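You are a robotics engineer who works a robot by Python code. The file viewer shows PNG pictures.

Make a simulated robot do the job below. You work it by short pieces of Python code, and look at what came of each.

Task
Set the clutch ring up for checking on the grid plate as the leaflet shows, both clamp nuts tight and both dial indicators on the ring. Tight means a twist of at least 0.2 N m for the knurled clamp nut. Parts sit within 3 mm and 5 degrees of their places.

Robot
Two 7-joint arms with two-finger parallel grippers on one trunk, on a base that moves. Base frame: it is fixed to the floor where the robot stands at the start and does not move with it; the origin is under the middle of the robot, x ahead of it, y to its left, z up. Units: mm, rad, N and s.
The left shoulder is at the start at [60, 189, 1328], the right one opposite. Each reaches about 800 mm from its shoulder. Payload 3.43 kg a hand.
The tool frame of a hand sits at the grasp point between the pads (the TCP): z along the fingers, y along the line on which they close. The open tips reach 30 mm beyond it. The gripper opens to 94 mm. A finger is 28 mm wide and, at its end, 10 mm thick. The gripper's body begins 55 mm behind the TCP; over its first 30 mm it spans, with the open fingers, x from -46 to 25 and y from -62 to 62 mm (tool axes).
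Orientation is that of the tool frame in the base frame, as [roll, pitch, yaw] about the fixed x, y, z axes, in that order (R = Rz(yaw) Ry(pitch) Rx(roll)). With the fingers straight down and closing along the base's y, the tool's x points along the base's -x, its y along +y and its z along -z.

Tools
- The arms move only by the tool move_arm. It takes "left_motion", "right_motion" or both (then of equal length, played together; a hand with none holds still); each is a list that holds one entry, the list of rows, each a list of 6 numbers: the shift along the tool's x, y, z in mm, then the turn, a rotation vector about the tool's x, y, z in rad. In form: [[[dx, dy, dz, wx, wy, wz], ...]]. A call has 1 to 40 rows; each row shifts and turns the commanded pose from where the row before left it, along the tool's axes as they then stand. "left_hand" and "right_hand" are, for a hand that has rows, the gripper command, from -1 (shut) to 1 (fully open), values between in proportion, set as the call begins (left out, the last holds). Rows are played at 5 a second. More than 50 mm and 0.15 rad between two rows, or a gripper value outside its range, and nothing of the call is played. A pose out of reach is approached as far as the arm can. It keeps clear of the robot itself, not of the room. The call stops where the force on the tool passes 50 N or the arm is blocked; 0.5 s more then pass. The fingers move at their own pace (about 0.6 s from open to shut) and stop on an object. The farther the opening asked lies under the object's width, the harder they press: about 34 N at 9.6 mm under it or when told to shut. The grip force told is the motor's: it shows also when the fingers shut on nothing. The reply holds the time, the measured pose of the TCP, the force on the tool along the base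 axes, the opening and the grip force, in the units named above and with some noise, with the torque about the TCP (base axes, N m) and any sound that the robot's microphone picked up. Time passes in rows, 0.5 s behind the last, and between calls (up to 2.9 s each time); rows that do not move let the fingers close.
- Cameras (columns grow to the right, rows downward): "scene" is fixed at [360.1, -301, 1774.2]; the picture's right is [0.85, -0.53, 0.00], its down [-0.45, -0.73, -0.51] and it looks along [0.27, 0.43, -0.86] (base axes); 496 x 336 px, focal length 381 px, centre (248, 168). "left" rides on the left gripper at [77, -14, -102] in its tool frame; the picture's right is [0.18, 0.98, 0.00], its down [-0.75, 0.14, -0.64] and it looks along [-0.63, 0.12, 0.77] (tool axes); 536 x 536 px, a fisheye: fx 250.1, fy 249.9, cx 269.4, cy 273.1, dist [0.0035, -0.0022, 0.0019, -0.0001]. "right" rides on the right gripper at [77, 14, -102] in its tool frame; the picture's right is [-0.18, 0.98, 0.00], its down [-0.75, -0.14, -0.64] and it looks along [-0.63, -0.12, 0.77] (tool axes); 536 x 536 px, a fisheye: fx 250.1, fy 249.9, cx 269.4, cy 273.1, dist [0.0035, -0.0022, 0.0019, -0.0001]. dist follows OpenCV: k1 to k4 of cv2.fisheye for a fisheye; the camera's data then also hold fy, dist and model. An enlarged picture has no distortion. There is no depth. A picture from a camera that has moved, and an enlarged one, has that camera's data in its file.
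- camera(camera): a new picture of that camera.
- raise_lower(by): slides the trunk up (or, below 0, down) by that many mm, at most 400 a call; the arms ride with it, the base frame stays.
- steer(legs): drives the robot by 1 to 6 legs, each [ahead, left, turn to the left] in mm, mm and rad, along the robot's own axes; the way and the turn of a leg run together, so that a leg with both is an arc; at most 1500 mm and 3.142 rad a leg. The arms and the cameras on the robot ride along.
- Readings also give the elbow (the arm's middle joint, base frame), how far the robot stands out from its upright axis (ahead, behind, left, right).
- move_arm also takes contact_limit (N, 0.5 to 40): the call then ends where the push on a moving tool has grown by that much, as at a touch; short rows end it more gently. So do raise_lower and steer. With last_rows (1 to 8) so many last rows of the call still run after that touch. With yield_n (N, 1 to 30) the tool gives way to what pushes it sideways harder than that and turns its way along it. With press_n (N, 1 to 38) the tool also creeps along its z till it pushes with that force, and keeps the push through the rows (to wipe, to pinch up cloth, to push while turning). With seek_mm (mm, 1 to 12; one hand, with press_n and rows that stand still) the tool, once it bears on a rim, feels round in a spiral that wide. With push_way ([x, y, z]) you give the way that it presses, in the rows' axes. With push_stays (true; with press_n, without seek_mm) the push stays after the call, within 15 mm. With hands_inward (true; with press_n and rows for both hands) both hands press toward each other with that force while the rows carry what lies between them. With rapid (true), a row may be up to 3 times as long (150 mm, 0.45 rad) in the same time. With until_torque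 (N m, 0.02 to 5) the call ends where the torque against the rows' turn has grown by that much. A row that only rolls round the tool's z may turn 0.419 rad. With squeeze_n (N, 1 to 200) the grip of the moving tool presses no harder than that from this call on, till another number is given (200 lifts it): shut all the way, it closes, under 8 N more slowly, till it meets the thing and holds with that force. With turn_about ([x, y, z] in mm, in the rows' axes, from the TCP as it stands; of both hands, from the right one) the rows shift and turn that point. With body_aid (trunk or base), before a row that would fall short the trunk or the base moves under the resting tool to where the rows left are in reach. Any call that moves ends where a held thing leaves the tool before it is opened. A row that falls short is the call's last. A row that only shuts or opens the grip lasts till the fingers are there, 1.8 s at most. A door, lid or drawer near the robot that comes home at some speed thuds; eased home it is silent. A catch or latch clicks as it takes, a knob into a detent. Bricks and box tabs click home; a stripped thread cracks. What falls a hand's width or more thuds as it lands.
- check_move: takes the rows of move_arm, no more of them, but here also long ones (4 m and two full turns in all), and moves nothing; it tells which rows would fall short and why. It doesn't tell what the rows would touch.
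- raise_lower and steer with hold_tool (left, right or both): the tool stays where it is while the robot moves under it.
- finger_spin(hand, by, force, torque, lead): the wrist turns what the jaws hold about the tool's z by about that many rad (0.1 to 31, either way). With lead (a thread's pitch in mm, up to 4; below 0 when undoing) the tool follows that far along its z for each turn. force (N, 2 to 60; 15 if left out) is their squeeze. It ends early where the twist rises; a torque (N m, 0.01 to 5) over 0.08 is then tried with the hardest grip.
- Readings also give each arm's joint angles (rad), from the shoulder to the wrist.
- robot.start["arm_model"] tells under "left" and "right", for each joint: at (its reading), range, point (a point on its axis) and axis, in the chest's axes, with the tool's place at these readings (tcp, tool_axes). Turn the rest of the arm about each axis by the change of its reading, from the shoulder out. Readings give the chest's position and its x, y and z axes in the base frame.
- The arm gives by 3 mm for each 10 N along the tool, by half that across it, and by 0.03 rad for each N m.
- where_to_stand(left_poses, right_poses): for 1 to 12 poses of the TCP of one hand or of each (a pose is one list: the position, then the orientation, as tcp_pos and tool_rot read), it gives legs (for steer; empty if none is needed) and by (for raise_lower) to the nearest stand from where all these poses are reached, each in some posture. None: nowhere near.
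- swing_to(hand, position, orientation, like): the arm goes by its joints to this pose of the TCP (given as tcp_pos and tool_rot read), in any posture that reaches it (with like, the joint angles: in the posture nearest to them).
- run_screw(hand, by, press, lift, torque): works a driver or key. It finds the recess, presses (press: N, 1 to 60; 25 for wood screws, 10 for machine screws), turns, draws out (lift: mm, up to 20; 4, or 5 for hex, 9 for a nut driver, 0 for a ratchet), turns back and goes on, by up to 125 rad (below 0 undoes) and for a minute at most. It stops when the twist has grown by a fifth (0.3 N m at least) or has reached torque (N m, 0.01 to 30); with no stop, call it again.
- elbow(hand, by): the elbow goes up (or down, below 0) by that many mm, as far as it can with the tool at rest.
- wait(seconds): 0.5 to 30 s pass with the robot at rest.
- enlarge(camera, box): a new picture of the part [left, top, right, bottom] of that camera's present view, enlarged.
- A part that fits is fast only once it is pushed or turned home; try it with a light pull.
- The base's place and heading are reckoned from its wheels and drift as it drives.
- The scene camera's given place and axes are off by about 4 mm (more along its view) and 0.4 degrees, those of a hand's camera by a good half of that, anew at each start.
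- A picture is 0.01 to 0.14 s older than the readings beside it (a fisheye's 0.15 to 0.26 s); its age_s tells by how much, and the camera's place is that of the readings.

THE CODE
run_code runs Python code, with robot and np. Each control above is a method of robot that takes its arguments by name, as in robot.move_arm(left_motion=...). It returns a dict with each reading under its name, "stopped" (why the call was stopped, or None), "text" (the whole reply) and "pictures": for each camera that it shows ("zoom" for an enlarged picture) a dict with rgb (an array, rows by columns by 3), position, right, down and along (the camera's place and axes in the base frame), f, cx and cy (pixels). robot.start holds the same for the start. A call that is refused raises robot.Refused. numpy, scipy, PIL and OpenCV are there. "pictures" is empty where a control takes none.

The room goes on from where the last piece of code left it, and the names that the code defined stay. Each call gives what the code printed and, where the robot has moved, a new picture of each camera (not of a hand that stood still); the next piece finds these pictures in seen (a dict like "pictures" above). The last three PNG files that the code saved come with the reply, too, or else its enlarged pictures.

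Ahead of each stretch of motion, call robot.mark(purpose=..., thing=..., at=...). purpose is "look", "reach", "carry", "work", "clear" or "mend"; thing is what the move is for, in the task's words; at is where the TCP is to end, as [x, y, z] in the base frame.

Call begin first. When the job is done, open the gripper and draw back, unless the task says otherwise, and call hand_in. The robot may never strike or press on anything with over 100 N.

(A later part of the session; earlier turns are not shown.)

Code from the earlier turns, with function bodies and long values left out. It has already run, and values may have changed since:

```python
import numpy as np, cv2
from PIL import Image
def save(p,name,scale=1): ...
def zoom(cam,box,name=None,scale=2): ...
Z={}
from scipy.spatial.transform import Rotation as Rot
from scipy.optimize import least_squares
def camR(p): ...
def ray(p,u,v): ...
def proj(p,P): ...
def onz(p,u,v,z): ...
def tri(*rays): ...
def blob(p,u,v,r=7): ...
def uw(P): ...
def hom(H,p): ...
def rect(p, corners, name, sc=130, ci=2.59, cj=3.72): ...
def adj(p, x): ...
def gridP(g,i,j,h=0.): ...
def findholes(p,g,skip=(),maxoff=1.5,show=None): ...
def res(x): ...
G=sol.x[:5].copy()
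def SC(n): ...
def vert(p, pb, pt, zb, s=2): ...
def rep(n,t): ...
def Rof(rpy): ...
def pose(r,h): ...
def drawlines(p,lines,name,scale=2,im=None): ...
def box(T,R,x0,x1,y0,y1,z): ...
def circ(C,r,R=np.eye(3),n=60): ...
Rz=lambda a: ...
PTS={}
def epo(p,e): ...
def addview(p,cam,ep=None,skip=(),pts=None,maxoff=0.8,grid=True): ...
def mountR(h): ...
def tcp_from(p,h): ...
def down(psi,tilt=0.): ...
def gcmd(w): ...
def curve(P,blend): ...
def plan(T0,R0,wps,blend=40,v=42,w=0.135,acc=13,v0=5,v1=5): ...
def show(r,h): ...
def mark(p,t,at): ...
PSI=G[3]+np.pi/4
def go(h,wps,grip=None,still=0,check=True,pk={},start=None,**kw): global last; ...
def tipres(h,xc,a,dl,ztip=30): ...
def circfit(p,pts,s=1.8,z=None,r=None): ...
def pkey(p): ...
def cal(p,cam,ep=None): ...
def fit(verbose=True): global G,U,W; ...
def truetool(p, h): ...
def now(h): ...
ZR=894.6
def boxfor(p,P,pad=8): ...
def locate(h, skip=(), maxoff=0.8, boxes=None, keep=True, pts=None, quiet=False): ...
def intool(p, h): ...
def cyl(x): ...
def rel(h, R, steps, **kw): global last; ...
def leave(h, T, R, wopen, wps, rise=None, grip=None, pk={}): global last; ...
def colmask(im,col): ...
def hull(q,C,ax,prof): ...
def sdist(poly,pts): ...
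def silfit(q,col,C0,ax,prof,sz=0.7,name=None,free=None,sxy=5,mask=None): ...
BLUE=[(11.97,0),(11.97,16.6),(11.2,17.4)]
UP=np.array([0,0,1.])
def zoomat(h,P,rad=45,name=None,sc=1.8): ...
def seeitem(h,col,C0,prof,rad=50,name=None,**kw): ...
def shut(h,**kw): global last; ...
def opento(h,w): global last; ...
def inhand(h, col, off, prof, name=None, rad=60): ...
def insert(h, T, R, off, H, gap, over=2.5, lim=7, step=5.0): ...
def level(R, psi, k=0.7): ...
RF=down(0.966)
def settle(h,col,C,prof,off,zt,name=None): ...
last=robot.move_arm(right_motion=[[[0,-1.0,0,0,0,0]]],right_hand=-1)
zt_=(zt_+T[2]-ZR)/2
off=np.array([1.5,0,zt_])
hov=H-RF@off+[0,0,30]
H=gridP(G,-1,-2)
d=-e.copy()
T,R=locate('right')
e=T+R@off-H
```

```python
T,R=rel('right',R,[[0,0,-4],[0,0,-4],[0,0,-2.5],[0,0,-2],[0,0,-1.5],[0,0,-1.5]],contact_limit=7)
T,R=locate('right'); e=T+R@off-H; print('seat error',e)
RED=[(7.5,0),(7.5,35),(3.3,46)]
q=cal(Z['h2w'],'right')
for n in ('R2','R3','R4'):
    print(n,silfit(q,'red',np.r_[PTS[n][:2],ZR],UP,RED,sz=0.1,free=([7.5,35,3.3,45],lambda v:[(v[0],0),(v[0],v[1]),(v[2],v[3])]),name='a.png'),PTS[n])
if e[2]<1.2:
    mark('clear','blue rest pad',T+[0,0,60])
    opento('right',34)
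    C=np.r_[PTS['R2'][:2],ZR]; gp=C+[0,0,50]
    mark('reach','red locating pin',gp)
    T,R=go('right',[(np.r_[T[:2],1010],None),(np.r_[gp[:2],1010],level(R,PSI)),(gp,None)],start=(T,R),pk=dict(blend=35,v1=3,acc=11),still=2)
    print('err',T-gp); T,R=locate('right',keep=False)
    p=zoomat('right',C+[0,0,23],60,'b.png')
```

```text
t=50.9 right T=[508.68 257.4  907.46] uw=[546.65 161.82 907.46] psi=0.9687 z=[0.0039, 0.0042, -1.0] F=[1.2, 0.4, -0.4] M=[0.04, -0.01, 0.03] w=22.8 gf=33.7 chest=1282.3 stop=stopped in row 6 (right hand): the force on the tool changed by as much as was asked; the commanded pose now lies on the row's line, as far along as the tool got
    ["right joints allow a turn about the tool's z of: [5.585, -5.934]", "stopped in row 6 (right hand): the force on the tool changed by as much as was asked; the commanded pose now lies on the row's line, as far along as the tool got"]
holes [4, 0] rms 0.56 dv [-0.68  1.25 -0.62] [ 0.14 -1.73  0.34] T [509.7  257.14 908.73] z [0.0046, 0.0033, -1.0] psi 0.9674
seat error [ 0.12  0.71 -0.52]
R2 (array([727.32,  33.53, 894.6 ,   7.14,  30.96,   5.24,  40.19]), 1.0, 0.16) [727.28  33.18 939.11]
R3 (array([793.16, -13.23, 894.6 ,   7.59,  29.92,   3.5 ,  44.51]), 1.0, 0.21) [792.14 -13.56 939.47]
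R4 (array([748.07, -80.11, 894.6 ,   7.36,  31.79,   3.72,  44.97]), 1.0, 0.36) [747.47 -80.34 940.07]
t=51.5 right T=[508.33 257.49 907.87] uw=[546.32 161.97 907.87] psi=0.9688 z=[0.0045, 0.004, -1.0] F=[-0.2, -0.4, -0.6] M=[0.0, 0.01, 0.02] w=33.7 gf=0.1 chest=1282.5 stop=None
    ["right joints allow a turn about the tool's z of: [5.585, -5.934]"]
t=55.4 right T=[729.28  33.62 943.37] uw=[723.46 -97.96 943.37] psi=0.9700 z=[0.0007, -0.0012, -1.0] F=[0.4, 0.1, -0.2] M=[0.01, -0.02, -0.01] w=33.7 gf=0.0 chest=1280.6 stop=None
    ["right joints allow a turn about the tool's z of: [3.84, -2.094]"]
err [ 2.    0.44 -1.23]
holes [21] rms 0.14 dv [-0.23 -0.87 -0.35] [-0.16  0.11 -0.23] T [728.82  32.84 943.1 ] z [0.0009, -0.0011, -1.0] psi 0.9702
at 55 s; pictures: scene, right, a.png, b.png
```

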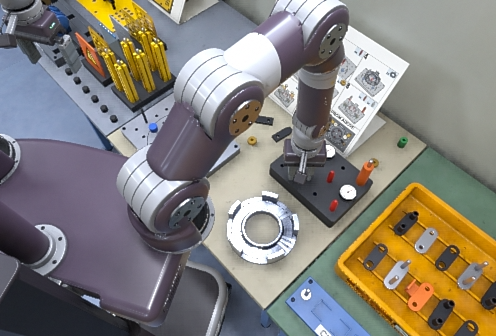

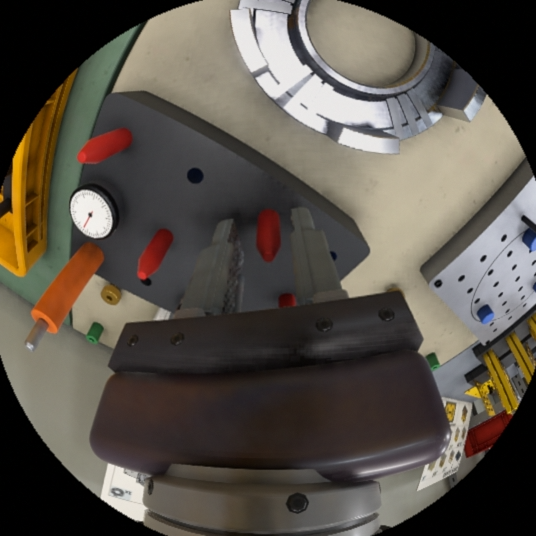

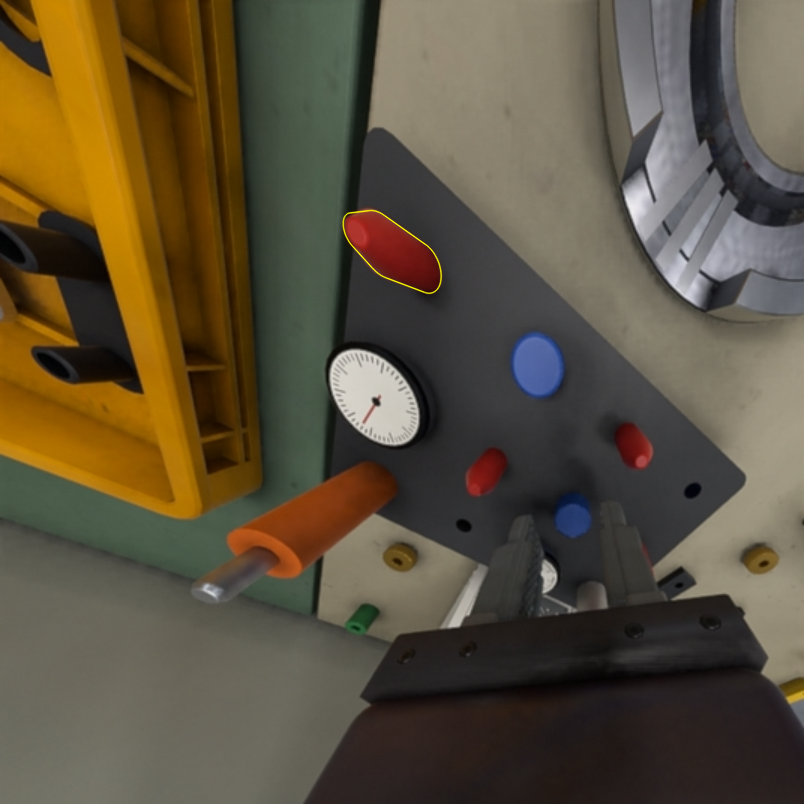

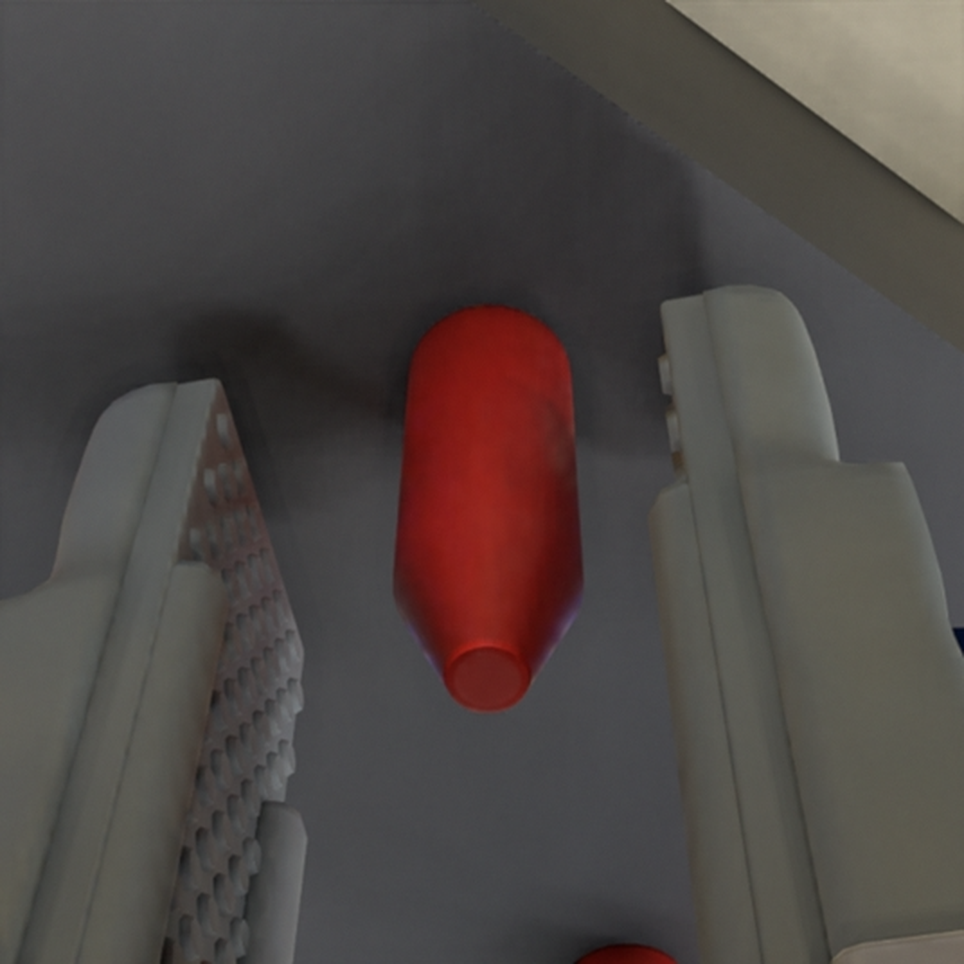

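```python
RED=[(7.4,0),(7.4,31),(3.2,45)]
x,off,u=seeitem('right','red',C,RED,rad=60,sz=0.1,name='a.png',free=([7.4,31,3.2,45],lambda v:[(v[0],0),(v[0],v[1]),(v[2],v[3])]))
RED=[(x[3],0),(x[3],x[4]),(x[5],x[6])]
last=robot.move_arm(right_motion=[[[0,float(off[1])*0.7,0,0,0,0]]],right_hand=-1); T,R=show(last,'right')
T,R=locate('right',keep=False); off[1]=0; off[2]=(off[2]+T[2]-ZR)/2
RF=down(0.969)
H=gridP(G,1,0); hov=H-RF@off+[0,0,27]
mark('carry','red locating pin',H-RF@off)
T,R=go('right',[(np.r_[T[:2],1015],None),(np.r_[hov[:2],1015],None),(hov,None)],start=(T,RF),pk=dict(blend=38,v0=3,acc=10,v1=3),still=3)
T,R=locate('right'); print('err',T-hov)
off[0]=inhand('right','red',off,RED,'b.png')
```

```text
item [727.14  33.27 894.6    7.24  30.69   2.93  45.72] in tool [ 0.58  1.7  48.5 ] fit 0.99 0.55
t=56.1 right T=[729.13  35.53 943.6 ] uw=[723.65 -96.05 943.6 ] psi=0.9725 z=[-0.0013, -0.0005, -1.0] F=[-0.5, -0.7, -0.6] M=[0.03, 0.01, -0.02] w=13.5 gf=34.2 chest=1280.6 stop=None
    ["right joints allow a turn about the tool's z of: [3.84, -2.094]"]
holes [20] rms 0.17 dv [ 1.03 -1.7  -1.1 ] [ 1.02 -2.61  0.12] T [727.15  34.5  943.28] z [-0.0007, -0.0026, -1.0] psi 0.9707
t=60.6 right T=[568.36 341.14 953.32] uw=[620.41 233.48 953.32] psi=0.9708 z=[-0.002, 0.0006, -1.0] F=[0.1, -0.4, -0.8] M=[0.01, 0.01, 0.03] w=13.5 gf=33.9 chest=1281.0 stop=None
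    ["right joints allow a turn about the tool's z of: [2.793, -3.142]"]
holes [15, 16] rms 0.16 dv [ 0.46 -1.14  0.08] [-1.45 -1.76  0.85] T [567.72 340.83 952.65] z [-0.0004, 0.001, -1.0] psi 0.9691
err [0.41 0.98 0.68]
in hand x (near edge, far edge) [0.72 1.51]
at 61 s; pictures: scene, right, a.png, b.png
```

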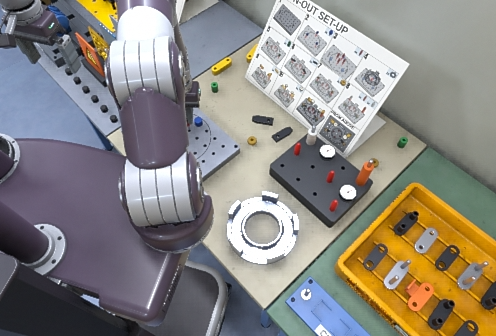

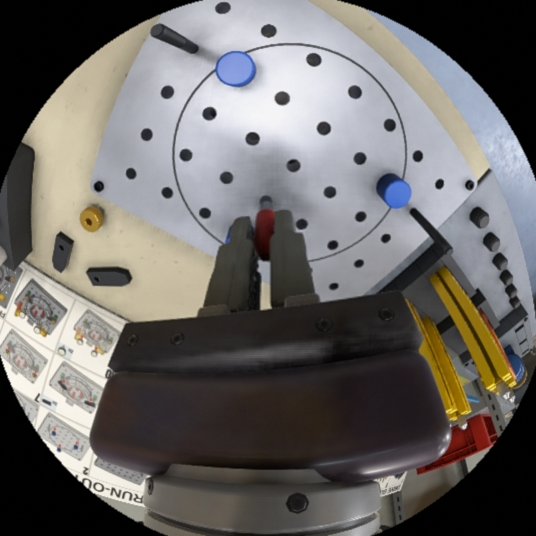

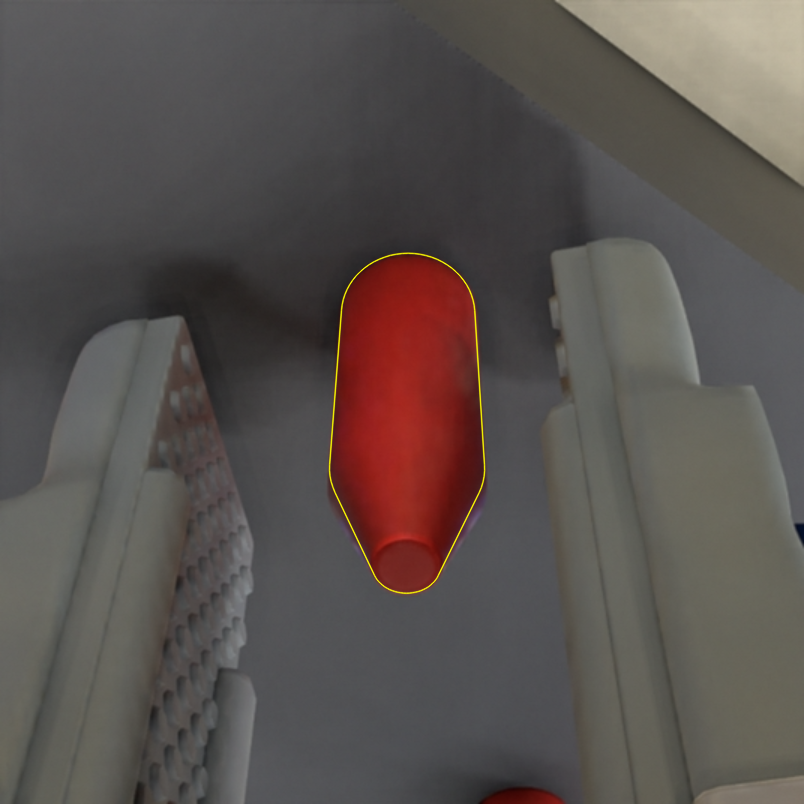

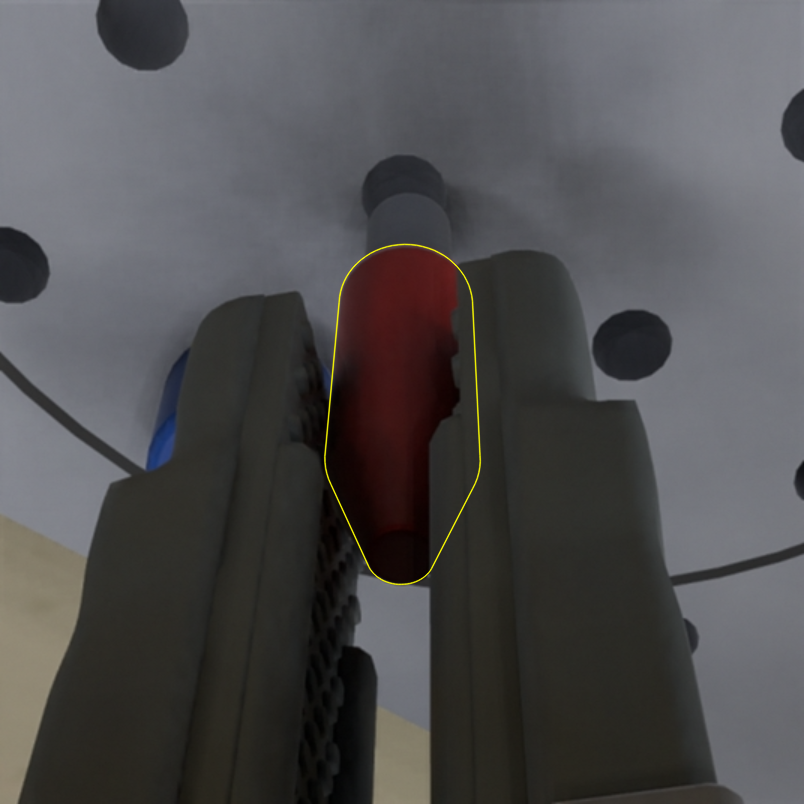

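```python
off[0]=0.75
T,R=now('right')
T,R,e=insert('right',T,R,off,H,gap=T[2]-G[2]-off[2]-20.5,over=4.5)
def nextred(n,T,R,wopen=26):
    mark('clear','red locating pin',T+[0,0,60])
    opento('right',wopen)
    C=np.r_[PTS[n][:2],ZR]; gp=C+[0,0,42]
    mark('reach','red locating pin',gp)
    T,R=go('right',[(np.r_[T[:2],1010],None),(np.r_[gp[:2],1010],level(R,PSI)),(gp,None)],start=(T,R),pk=dict(blend=35,v1=3,acc=11),still=2,grip=28)
    print('err',T-gp); T,R=locate('right',keep=False)
    return seeitem('right','red',C,RED,rad=60,sz=0.1,name='a.png')
if e[2]<1.2: x,off,u=nextred('R1',T,R,wopen=25)
```

```text
to seat [ -0.3   -0.89 -27.68]
t=63.4 right T=[567.27 340.49 925.71] uw=[619.21 233.03 925.71] psi=0.9702 z=[-0.0023, 0.0024, -1.0] F=[-0.4, 0.2, -0.3] M=[0.1, 0.01, 0.04] w=13.5 gf=34.4 chest=1280.9 stop=stopped in row 11 (right hand): the force on the tool changed by as much as was asked; the commanded pose now lies on the row's line, as far along as the tool got
    ["right joints allow a turn about the tool's z of: [2.793, -3.142]", "stopped in row 11 (right hand): the force on the tool changed by as much as was asked; the commanded pose now lies on the row's line, as far along as the tool got"]
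holes [12, 16] rms 0.07 dv [-0.81 -0.18  0.23] [ 0.65 -2.66  0.62] T [568.04 339.63 925.36] z [-0.0016, 0.0008, -1.0] psi 0.9680
seat error [ 0.56 -0.32  0.39]
t=63.9 right T=[566.2  339.1  925.02] uw=[617.91 231.86 925.02] psi=0.9704 z=[-0.0029, 0.0014, -1.0] F=[0.7, -0.4, 0.0] M=[-0.01, 0.01, 0.03] w=25.5 gf=0.1 chest=1281.0 stop=None
    ["right joints allow a turn about the tool's z of: [2.793, -3.142]"]
t=67.7 right T=[771.59  99.83 935.39] uw=[776.97 -40.42 935.39] psi=0.9698 z=[-0.0023, 0.002, -1.0] F=[0.6, -0.4, 0.4] M=[0.02, 0.02, 0.01] w=28.5 gf=0.1 chest=1280.7 stop=None
    ["right joints allow a turn about the tool's z of: [3.665, -2.269]"]
err [ 0.2  -0.31 -1.21]
holes [16] rms 0.19 dv [ 0.66 -0.22 -0.3 ] [ 1.06 -0.49  0.47] T [770.83  99.92 935.39] z [-0.003, 0.0012, -1.0] psi 0.9691
item [771.55 100.17 893.91] in tool [-0.64 -0.58 41.49] fit 0.95 0.67
at 68 s; pictures: scene, right, a.png
```

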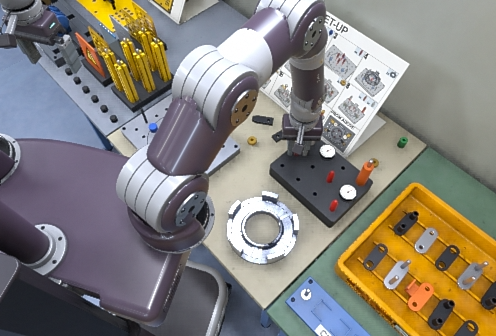

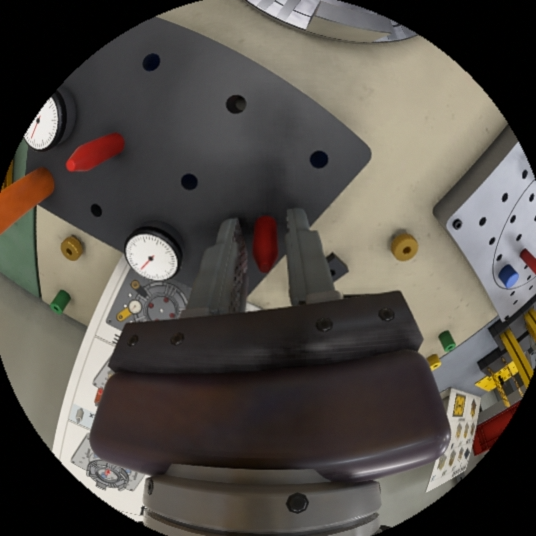

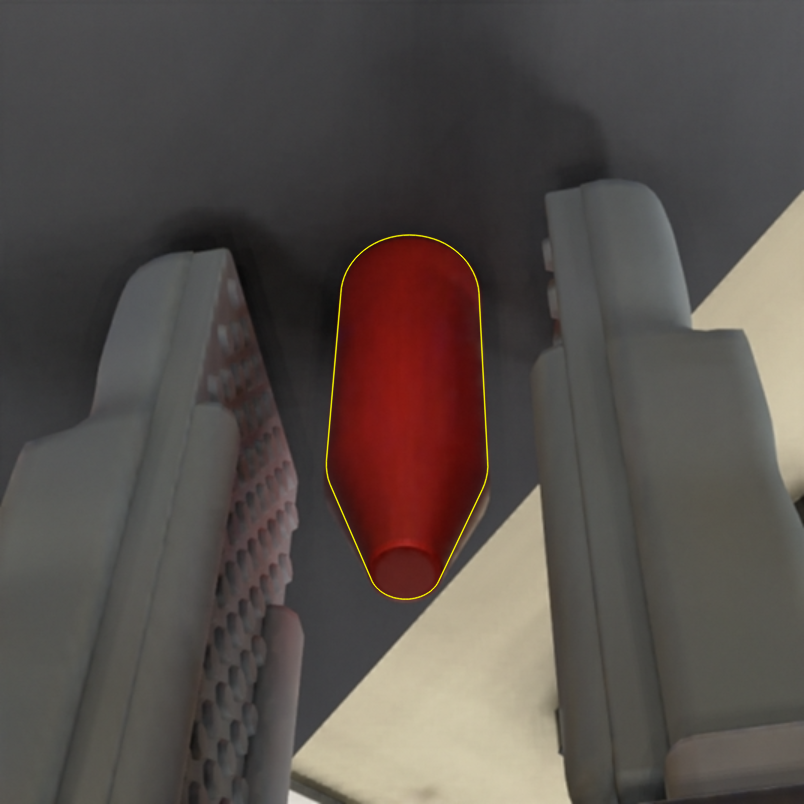

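```python
def redcarry(off,ij,zc=1012):
    global last
    T,R=now('right'); z1=T[2]-ZR
    last=robot.move_arm(right_motion=[[[0,float(off[1])*0.6,0,0,0,0]]],right_hand=-1); T,R=show(last,'right')
    assert 11<last['right_grip_width']<16
    T,R=locate('right',keep=False); off=np.array([off[0],0,(z1+T[2]-ZR)/2])
    H=gridP(G,*ij); hov=H-RF@off+[0,0,27]
    mark('carry','red locating pin',H-RF@off)
    T,R=go('right',[(np.r_[T[:2],zc],None),(np.r_[hov[:2],zc],None),(hov,None)],start=(T,RF),pk=dict(blend=35,v0=3,acc=10,v1=3),still=3)
    T,R=locate('right'); print('err',T-hov)
    off[0]=inhand('right','red',off,RED,'b.png')-0.35
    assert np.linalg.norm((T-hov)[:2])<5 and abs(off[0])<4
    T,R,e=insert('right',T,R,off,H,gap=T[2]-G[2]-off[2]-20.5,over=4.5)
    return T,R,e,off,H
T,R,e,off,H=redcarry(off,(0,1))
if e[2]<1.2: x,off,u=nextred('R3',T,R)
```

```text
t=68.3 right T=[771.17  99.89 935.2 ] uw=[776.57 -40.29 935.2 ] psi=0.9698 z=[-0.0035, 0.0016, -1.0] F=[0.7, 0.4, -0.4] M=[0.02, 0.05, -0.01] w=13.6 gf=33.8 chest=1280.7 stop=None
    ["right joints allow a turn about the tool's z of: [3.665, -2.269]"]
holes [16] rms 0.18 dv [ 0.71 -0.23 -0.24] [ 0.72 -0.28  0.47] T [770.4  100.08 935.18] z [-0.004, 0.0011, -1.0] psi 0.9692
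t=73.0 right T=[525.83 367.36 946.11] uw=[583.28 266.91 946.11] psi=0.9690 z=[0.0006, -0.0022, -1.0] F=[0.9, 0.4, -0.7] M=[0.02, -0.01, 0.0] w=13.6 gf=33.5 chest=1281.6 stop=None
    ["right joints allow a turn about the tool's z of: [2.618, -3.142]"]
holes [15, 11] rms 0.09 dv [-1.22  0.03 -0.04] [-2.56 -1.5  -0.61] T [527.02 366.53 946.38] z [0.0035, -0.0015, -1.0] psi 0.9685
err [ 2.15 -1.16  2.31]
in hand x (near edge, far edge) [-0.89  3.09]
to seat [ -1.5    2.36 -29.31]
t=75.5 right T=[525.61 369.98 916.72] uw=[583.53 269.52 916.72] psi=0.9694 z=[-0.0052, -0.007, -1.0] F=[-0.1, -3.6, 0.4] M=[-0.1, 0.05, 0.0] w=13.6 gf=34.1 chest=1281.5 stop=stopped in row 10 (right hand): the force on the tool changed by as much as was asked; the commanded pose now lies on the row's line, as far along as the tool got
    ["right joints allow a turn about the tool's z of: [2.618, -3.142]", "stopped in row 10 (right hand): the force on the tool changed by as much as was asked; the commanded pose now lies on the row's line, as far along as the tool got"]
holes [14, 10] rms 0.12 dv [-0.3  -1.16 -1.83] [-3.91 -4.43 -1.7 ] T [525.08 368.18 917.72] z [0.0007, -0.0074, -1.0] psi 0.9679
seat error [-0.56 -0.96  0.66]
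t=76.1 right T=[525.72 371.44 917.42] uw=[583.91 270.95 917.42] psi=0.9696 z=[0.0038, -0.0017, -1.0] F=[-0.2, -0.1, 0.7] M=[0.01, 0.0, 0.02] w=26.4 gf=0.0 chest=1281.6 stop=None
    ["right joints allow a turn about the tool's z of: [2.618, -3.142]"]
t=80.8 right T=[793.07 -13.74 930.65] uw=[ 777.69 -156.    930.65] psi=0.9616 z=[-0.003, 0.0058, -1.0] F=[0.0, -0.3, 0.0] M=[-0.02, 0.0, -0.04] w=28.5 gf=0.1 chest=1279.6 stop=None
    ["right joints allow a turn about the tool's z of: [3.84, -1.92]"]
err [ 0.92 -0.17 -5.95]
holes [8] rms 0.26 dv [ 0.66 -0.12 -1.04] [-0.06  0.18 -0.5 ] T [792.06 -13.78 931.38] z [-0.0028, 0.0057, -1.0] psi 0.9621
item [792.85 -13.62 894.6 ] in tool [-0.47 -0.77 36.79] fit 0.98 0.62
at 81 s; pictures: scene, right, b.png, a.png
```

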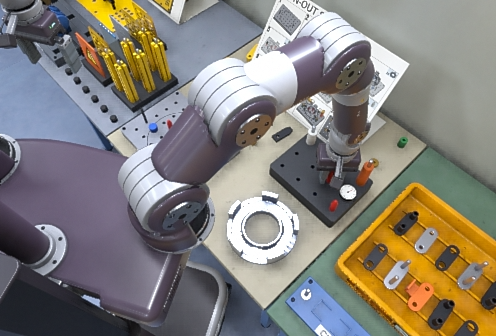

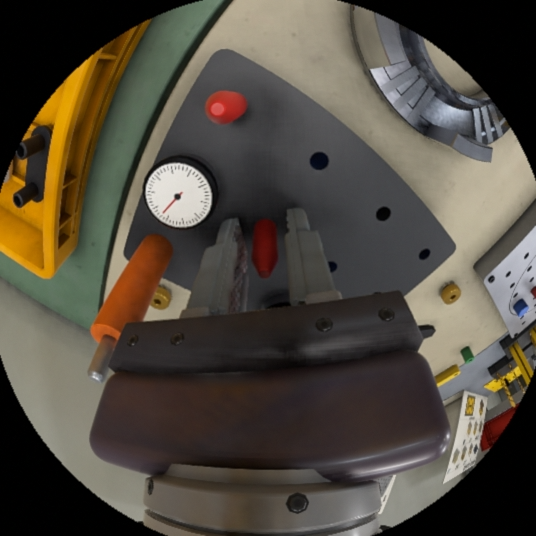

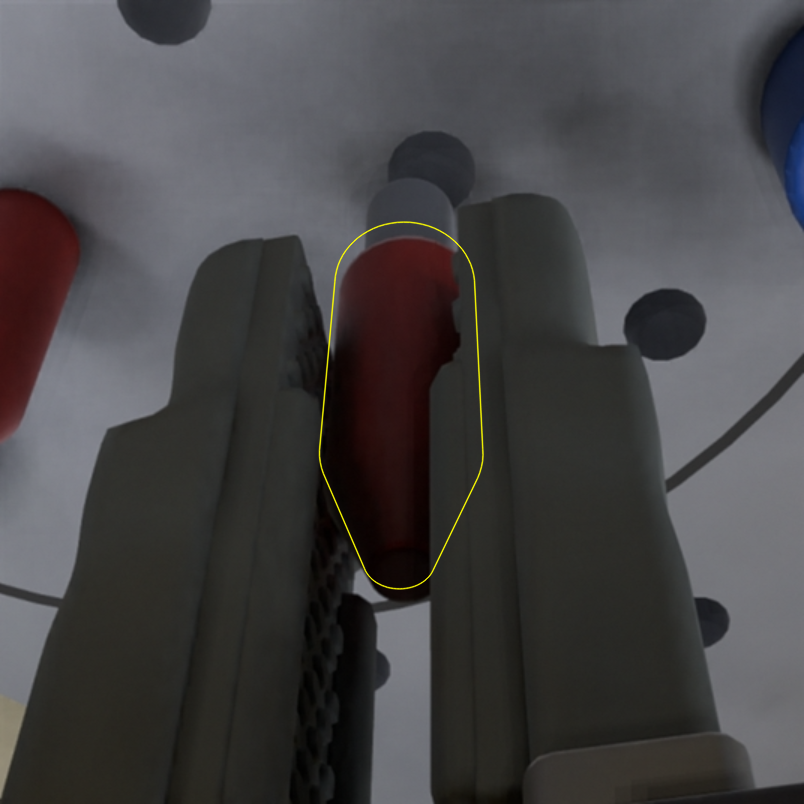

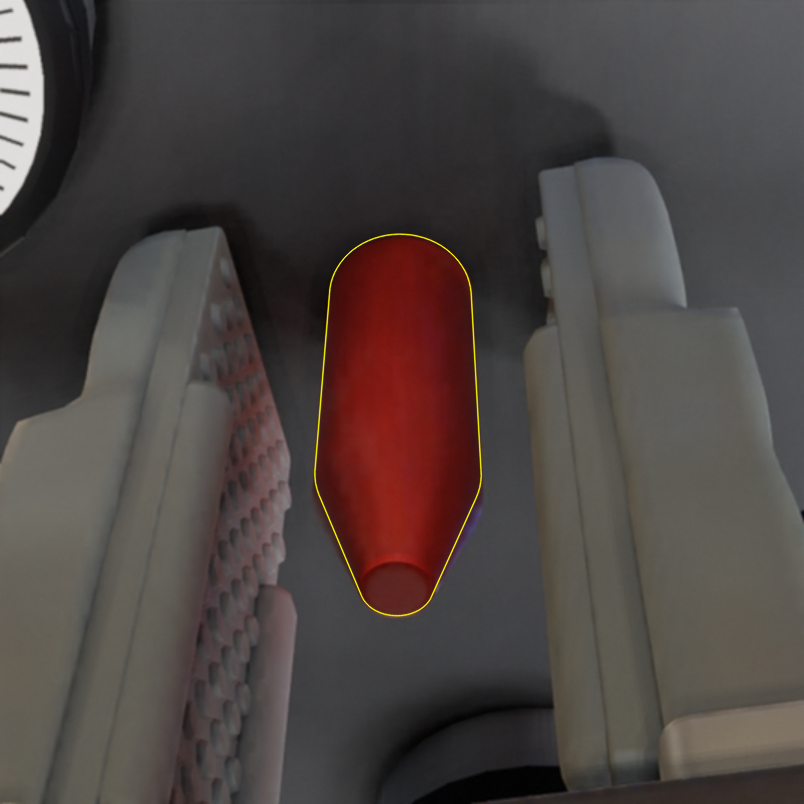

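```python
def avgR(*Rs): return Rot.from_matrix(np.array(Rs)).mean().as_matrix()
def inhand(h,col,off,prof,name=None,rad=60):
    p0=robot.camera(camera=h)['pictures'][h]; c=proj(intool(p0,h),np.array(off)-[0,0,prof[-1][1]/2]); p=zoom(h,[int(c[0]-rad),int(c[1]-rad),int(c[0]+rad),int(c[1]+rad)])
    q=intool(p,h); m=colmask(p['rgb'],col); hl=hull(q,np.array(off,float),-UP,prof); pt=hl[hl[:,1].argmin()]
    u=int(pt[0]); v=int(pt[1]); colm=m[max(0,v-25):v+25,u-3:u+4].mean(1); ve=max(0,v-25)+(1-colm).sum()
    v1=hull(q,np.array(off,float)+[1,0,0],-UP,prof)[:,1].min(); x=off[0]+(ve-pt[1])/(v1-pt[1])+0.1
    if name:
        im=cv2.resize(p['rgb'],None,fx=1.5,fy=1.5); cv2.polylines(im,[np.int32((hull(q,np.array([x,off[1],off[2]]),-UP,prof)*1.5-0.5)*8)],True,(255,255,0),1,cv2.LINE_AA,3); Image.fromarray(im).save(name)
    print('in hand x %.2f (before the grip %.2f)'%(x,off[0])); return x
def redcarry(off,ij,zc=1012):
    global last
    T,R0=now('right'); z1=T[2]-ZR
    last=robot.move_arm(right_motion=[[[0,float(off[1])*0.6,0,0,0,0]]],right_hand=-1); T,R1=show(last,'right')
    assert 11<last['right_grip_width']<16
    T,R=locate('right',keep=False); off=np.array([off[0],0,(z1+T[2]-ZR)/2]); R=avgR(R0,R1,R,pose(last,'right')[1])
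    H=gridP(G,*ij); hov=H-RF@off+[0,0,27]
    mark('carry','red locating pin',H-RF@off)
    T,R=go('right',[(np.r_[T[:2],zc],None),(np.r_[hov[:2],zc],level(R,PSI,0.6)),(hov,None)],start=(T,R),pk=dict(blend=35,v0=3,acc=10,v1=3),still=3)
    T,R=locate('right'); print('err',T-hov)
    xh=inhand('right','red',off,RED,'b.png')
    assert np.linalg.norm((T-hov)[:2])<5 and abs(off[0]-xh)<1.5
    off[0]=xh
    T,R,e=insert('right',T,R,off,H,gap=T[2]-G[2]-off[2]-20.5,over=4.5)
    return T,R,e,off,H
def release(h,w,thing,T):
    mark('clear',thing,T+[0,0,60])
    T1,R1=opento(h,w); T,R=locate(h); return T,avgR(R,R,R,pose(last,h)[1])
def nextred(n,T,R,wopen=26):
    T,R=release('right',wopen,'red locating pin',T)
    C=np.r_[PTS[n][:2],ZR]; gp=C+[0,0,42]
    mark('reach','red locating pin',gp)
    T,R=go('right',[(np.r_[T[:2],1010],None),(np.r_[gp[:2],1010],level(R,PSI)),(gp,None)],start=(T,R),pk=dict(blend=35,v1=3,acc=11),still=2,grip=29)
    print('err',T-gp); T,R=locate('right',keep=False)
    return seeitem('right','red',C,RED,rad=60,sz=0.1,name='a.png')
T,R,e,off,H=redcarry(off,(0,-1),zc=1015)
if e[2]<1.2: x,off,u=nextred('R4',T,R)
```

```text
t=81.6 right T=[793.67 -14.05 930.76] uw=[ 778.23 -156.42  930.76] psi=0.9618 z=[-0.0009, 0.0056, -1.0] F=[1.4, 0.5, -0.2] M=[0.0, -0.1, -0.01] w=13.7 gf=34.1 chest=1279.6 stop=None
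    ["right joints allow a turn about the tool's z of: [3.84, -1.92]"]
holes [9] rms 0.25 dv [ 1.89 -0.12 -1.2 ] [ 0.05 -0.89  0.73] T [791.8  -13.39 931.6 ] z [-0.0008, 0.0054, -1.0] psi 0.9606
t=86.4 right T=[537.72 298.9  943.04] uw=[582.67 197.43 943.04] psi=0.9698 z=[-0.0, 0.0007, -1.0] F=[0.3, 0.1, 0.3] M=[0.03, -0.04, -0.01] w=13.7 gf=33.7 chest=1281.1 stop=None
    ["right joints allow a turn about the tool's z of: [2.793, -3.142]"]
holes [14, 11] rms 0.09 dv [0.2  0.1  0.35] [-0.03 -0.82  0.23] T [537.86 299.18 942.83] z [0.0003, 0.0004, -1.0] psi 0.9691
err [0.   1.94 2.56]
in hand x -0.35 (before the grip -0.47)
to seat [  0.06  -1.85 -29.56]
t=89.0 right T=[537.25 297.68 913.33] uw=[582.   196.31 913.33] psi=0.9700 z=[0.0053, 0.0113, -0.9999] F=[3.0, 1.7, -0.7] M=[0.06, -0.15, 0.01] w=13.7 gf=33.8 chest=1281.0 stop=stopped in row 10 (right hand): the force on the tool changed by as much as was asked; the commanded pose now lies on the row's line, as far along as the tool got
    ["right joints allow a turn about the tool's z of: [2.793, -3.142]", "stopped in row 10 (right hand): the force on the tool changed by as much as was asked; the commanded pose now lies on the row's line, as far along as the tool got"]
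holes [11, 8] rms 0.62 dv [-0.81 -0.06 -0.47] [ 0.69 -1.65 -0.04] T [537.68 296.65 913.58] z [0.0057, 0.0099, -0.9999] psi 0.9689
seat error [-0.04 -0.32  0.32]
t=89.5 right T=[537.1  293.91 914.29] uw=[581.16 192.63 914.29] psi=0.9677 z=[0.0015, 0.0019, -1.0] F=[0.1, 0.4, -0.8] M=[0.02, 0.02, 0.02] w=25.9 gf=0.1 chest=1281.1 stop=None
    ["right joints allow a turn about the tool's z of: [2.793, -3.142]"]
holes [11, 8] rms 0.1 dv [ 0.36 -0.04  0.67] [ 0.16  0.52 -0.56] T [537.07 294.48 913.74] z [0.0014, 0.0019, -1.0] psi 0.9684
t=94.2 right T=[748.83 -79.55 936.72] uw=[ 722.35 -212.8   936.72] psi=0.9704 z=[-0.0006, 0.0009, -1.0] F=[0.0, -1.2, -0.2] M=[-0.01, -0.01, -0.01] w=28.7 gf=0.1 chest=1281.3 stop=None
    ["right joints allow a turn about the tool's z of: [4.189, -1.745]"]
err [1.36 0.78 0.12]
holes [8] rms 0.22 dv [ 0.6  -0.22  0.91] [ 0.52 -0.9  -0.27] T [748.74 -78.96 935.84] z [-0.0003, -0.0001, -1.0] psi 0.9700
item [748.4  -81.   895.51] in tool [ 1.86 -0.88 40.32] fit 0.84 0.66
at 94 s; pictures: scene, right, b.png, a.png
```

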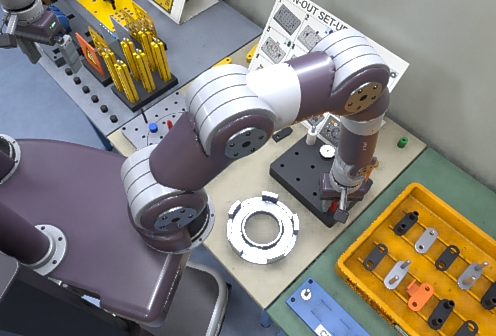

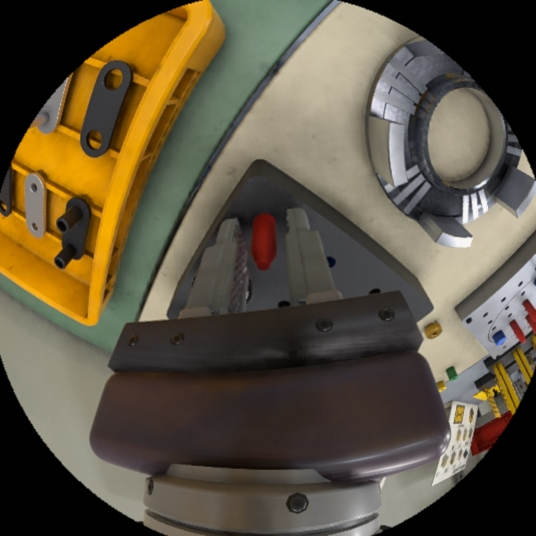

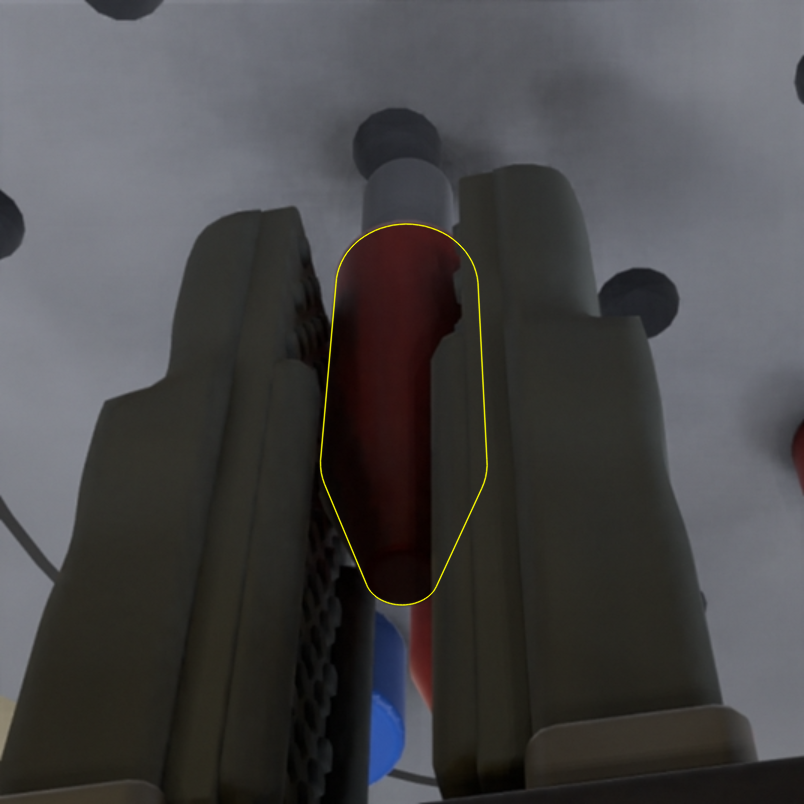

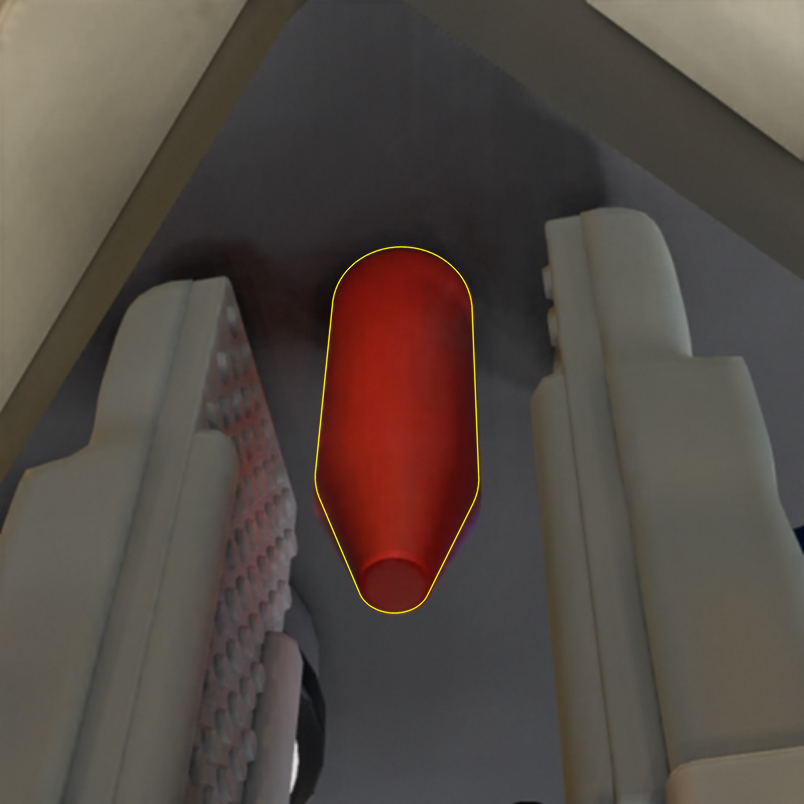

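```python
Z['ringR']=zoom('right',[360,30,536,255],'a.png',1.8)
Z['ringS']=zoom('scene',[212,186,312,268],'b.png',2)
```

```text
at 94 s; pictures: a.png, b.png
```

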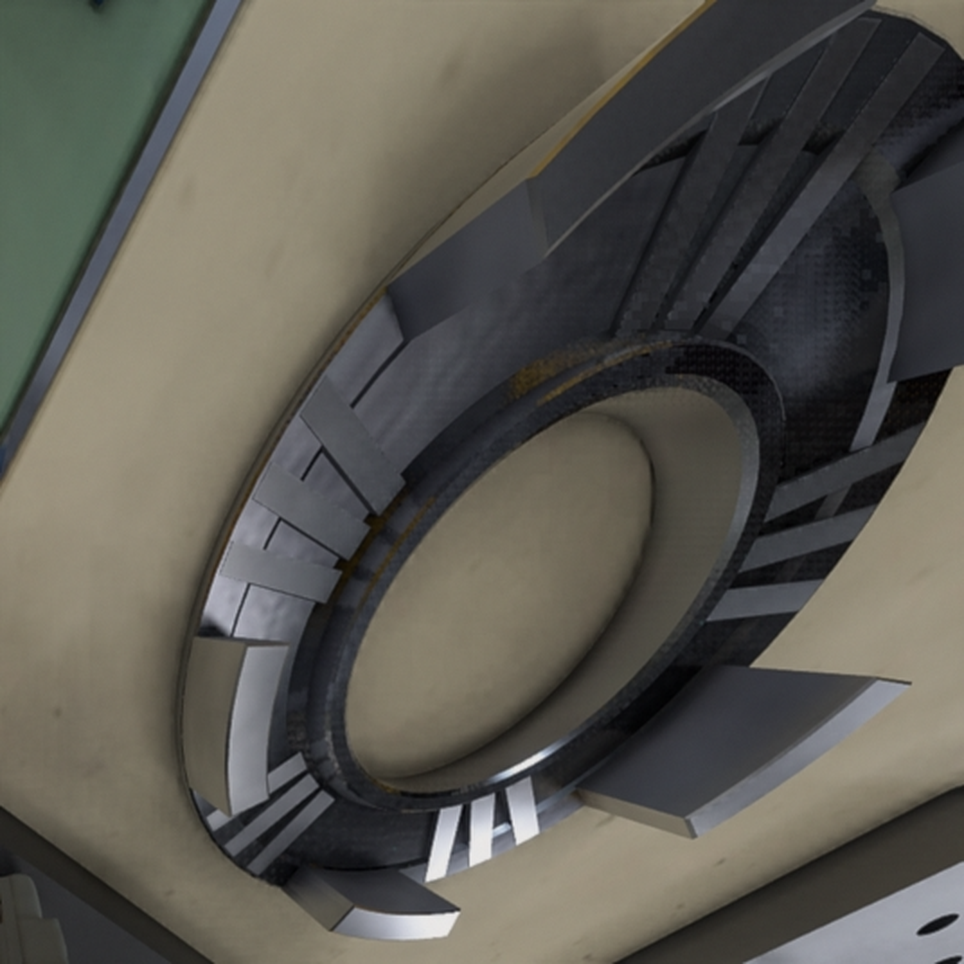

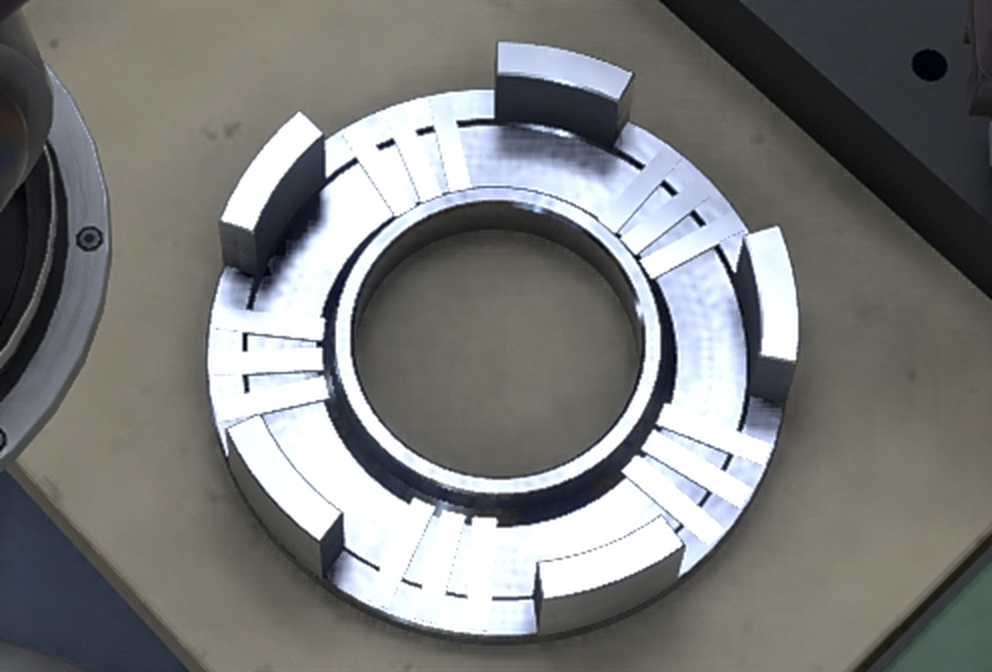

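```python
ZT=854.6
# lug top corners: (lug number, side +1 = counter-clockwise, outer?)
RO=[(cal(Z['ringS'],'scene'),2,[(0,1,1,(498,43)),(0,1,0,(498,73)),(0,-1,1,(634,73)),(0,-1,0,(617,99)),(1,-1,1,(302,112)),(1,-1,0,(323,136)),(1,1,1,(221,221)),(1,1,0,(254,232)),
  (2,-1,1,(228,429)),(2,-1,0,(260,415)),(2,1,1,(320,540)),(2,1,0,(340,514)),(3,-1,1,(541,597)),(3,-1,0,(538,562)),(3,1,1,(682,543)),(3,1,0,(661,516)),(4,-1,1,(795,361)),(4,-1,0,(761,358)),(4,1,1,(779,227)),(4,1,0,(747,235))]),
 (cal(Z['Rring'],'right',0),1.8,[(2,1,1,(298,303)),(2,-1,1,(505,251)),(1,1,1,(800,337)),(1,1,0,(762,370)),(1,-1,1,(889,475)),(0,1,1,(836,695)),(0,1,0,(800,684)),(0,-1,1,(710,800)),(0,-1,0,(686,776)),(4,1,1,(456,853)),(4,1,0,(460,824)),(4,-1,1,(292,815)),(4,-1,0,(316,791)),(3,1,1,(130,656)),(3,-1,1,(121,508))]),
 (cal(Z['ringR'],'right'),1.8,[(1,-1,1,(694,838)),(1,-1,0,(689,820)),(1,1,1,(911,684)),(1,1,0,(876,677)),(0,1,1,(451,934)),(0,1,0,(460,911)),(0,-1,1,(330,931)),(0,-1,0,(353,907)),(4,1,1,(232,816)),(4,1,0,(270,797)),(4,-1,1,(247,643)),(4,-1,0,(288,645))])]
def lugP(x,k,sd,outer,z=None):
    a=x[3]+k*2*np.pi/5+sd*x[6]; r=x[4] if outer else x[5]
    return np.array([x[0]+r*np.cos(a),x[1]+r*np.sin(a),x[2] if z is None else z])
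f=lambda x: np.concatenate([proj(q,lugP(x,k,sd,o))-(np.array(px)+.5)/s for q,s,L in RO for k,sd,o,px in L])
s=least_squares(f,[588,-18,897,0.7,88,78,0.24],loss='soft_l1'); RING=s.x; print(RING,np.degrees(RING[3]-G[3]),np.degrees(RING[6]),uw(RING[:3]),'h',RING[2]-ZT); print(s.fun.round(1))
def ringlines(C,zb,hh=22,rb=43.6):
    L=[(circ([C[0],C[1],zb],RING[4]),(255,0,0)),(circ([C[0],C[1],zb+10],RING[4]),(255,128,0)),(circ([C[0],C[1],zb+hh],rb),(0,255,0)),(circ([C[0],C[1],zb+hh],50),(0,255,255)),(circ([C[0],C[1],zb],rb),(255,0,255))]
    return L
for (q,sc_,_),nm in zip(RO,('a.png','b.png','c.png')): drawlines(q,ringlines(RING,ZT),nm,sc_)
```

```text
[580.64 -17.79 893.7    0.74  88.82  78.43   0.25] 32.061062590067756 14.232408258378465 [ 567.99 -121.82  893.7 ] h 39.09772643992642
[-0.5 -0.7 -0.4 -0.7 -0.2  0.2  0.7  0.4 -1.2 -0.4 -0.4 -1.3 -0.5 -0.  -0.9 -0.5 -0.6 -0.3 -0.4 -0.5  0.   0.5  0.9 -0.6  1.3  0.7  0.1  0.4  1.1  0.4  0.4
 -0.4  0.4 -0.  -0.  -1.7 -0.4 -1.2 -0.5 -0.4  0.6  0.5  0.2 -1.4 -0.9 -0.  -0.7 -0.7 -0.2 -0.2 -0.1  0.7 -1.   0.  -0.7 -0.2  0.2  0.3 -1.1  0.3 -0.5  0.8
  0.3  0.2 -0.5 -0.1  0.3 -0.3  0.8  0.   0.5 -0.3 -1.2 -0.8 -0.6 -0.3  0.1  0.6 -2.2  0.4  0.1 -0.4  0.8 -0.5  0.7 -0.7  0.1 -0.4 -0.9  0.6  0.5  0.9  0.9
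 -0.8]
at 94 s; pictures: a.png, b.png, c.png
```

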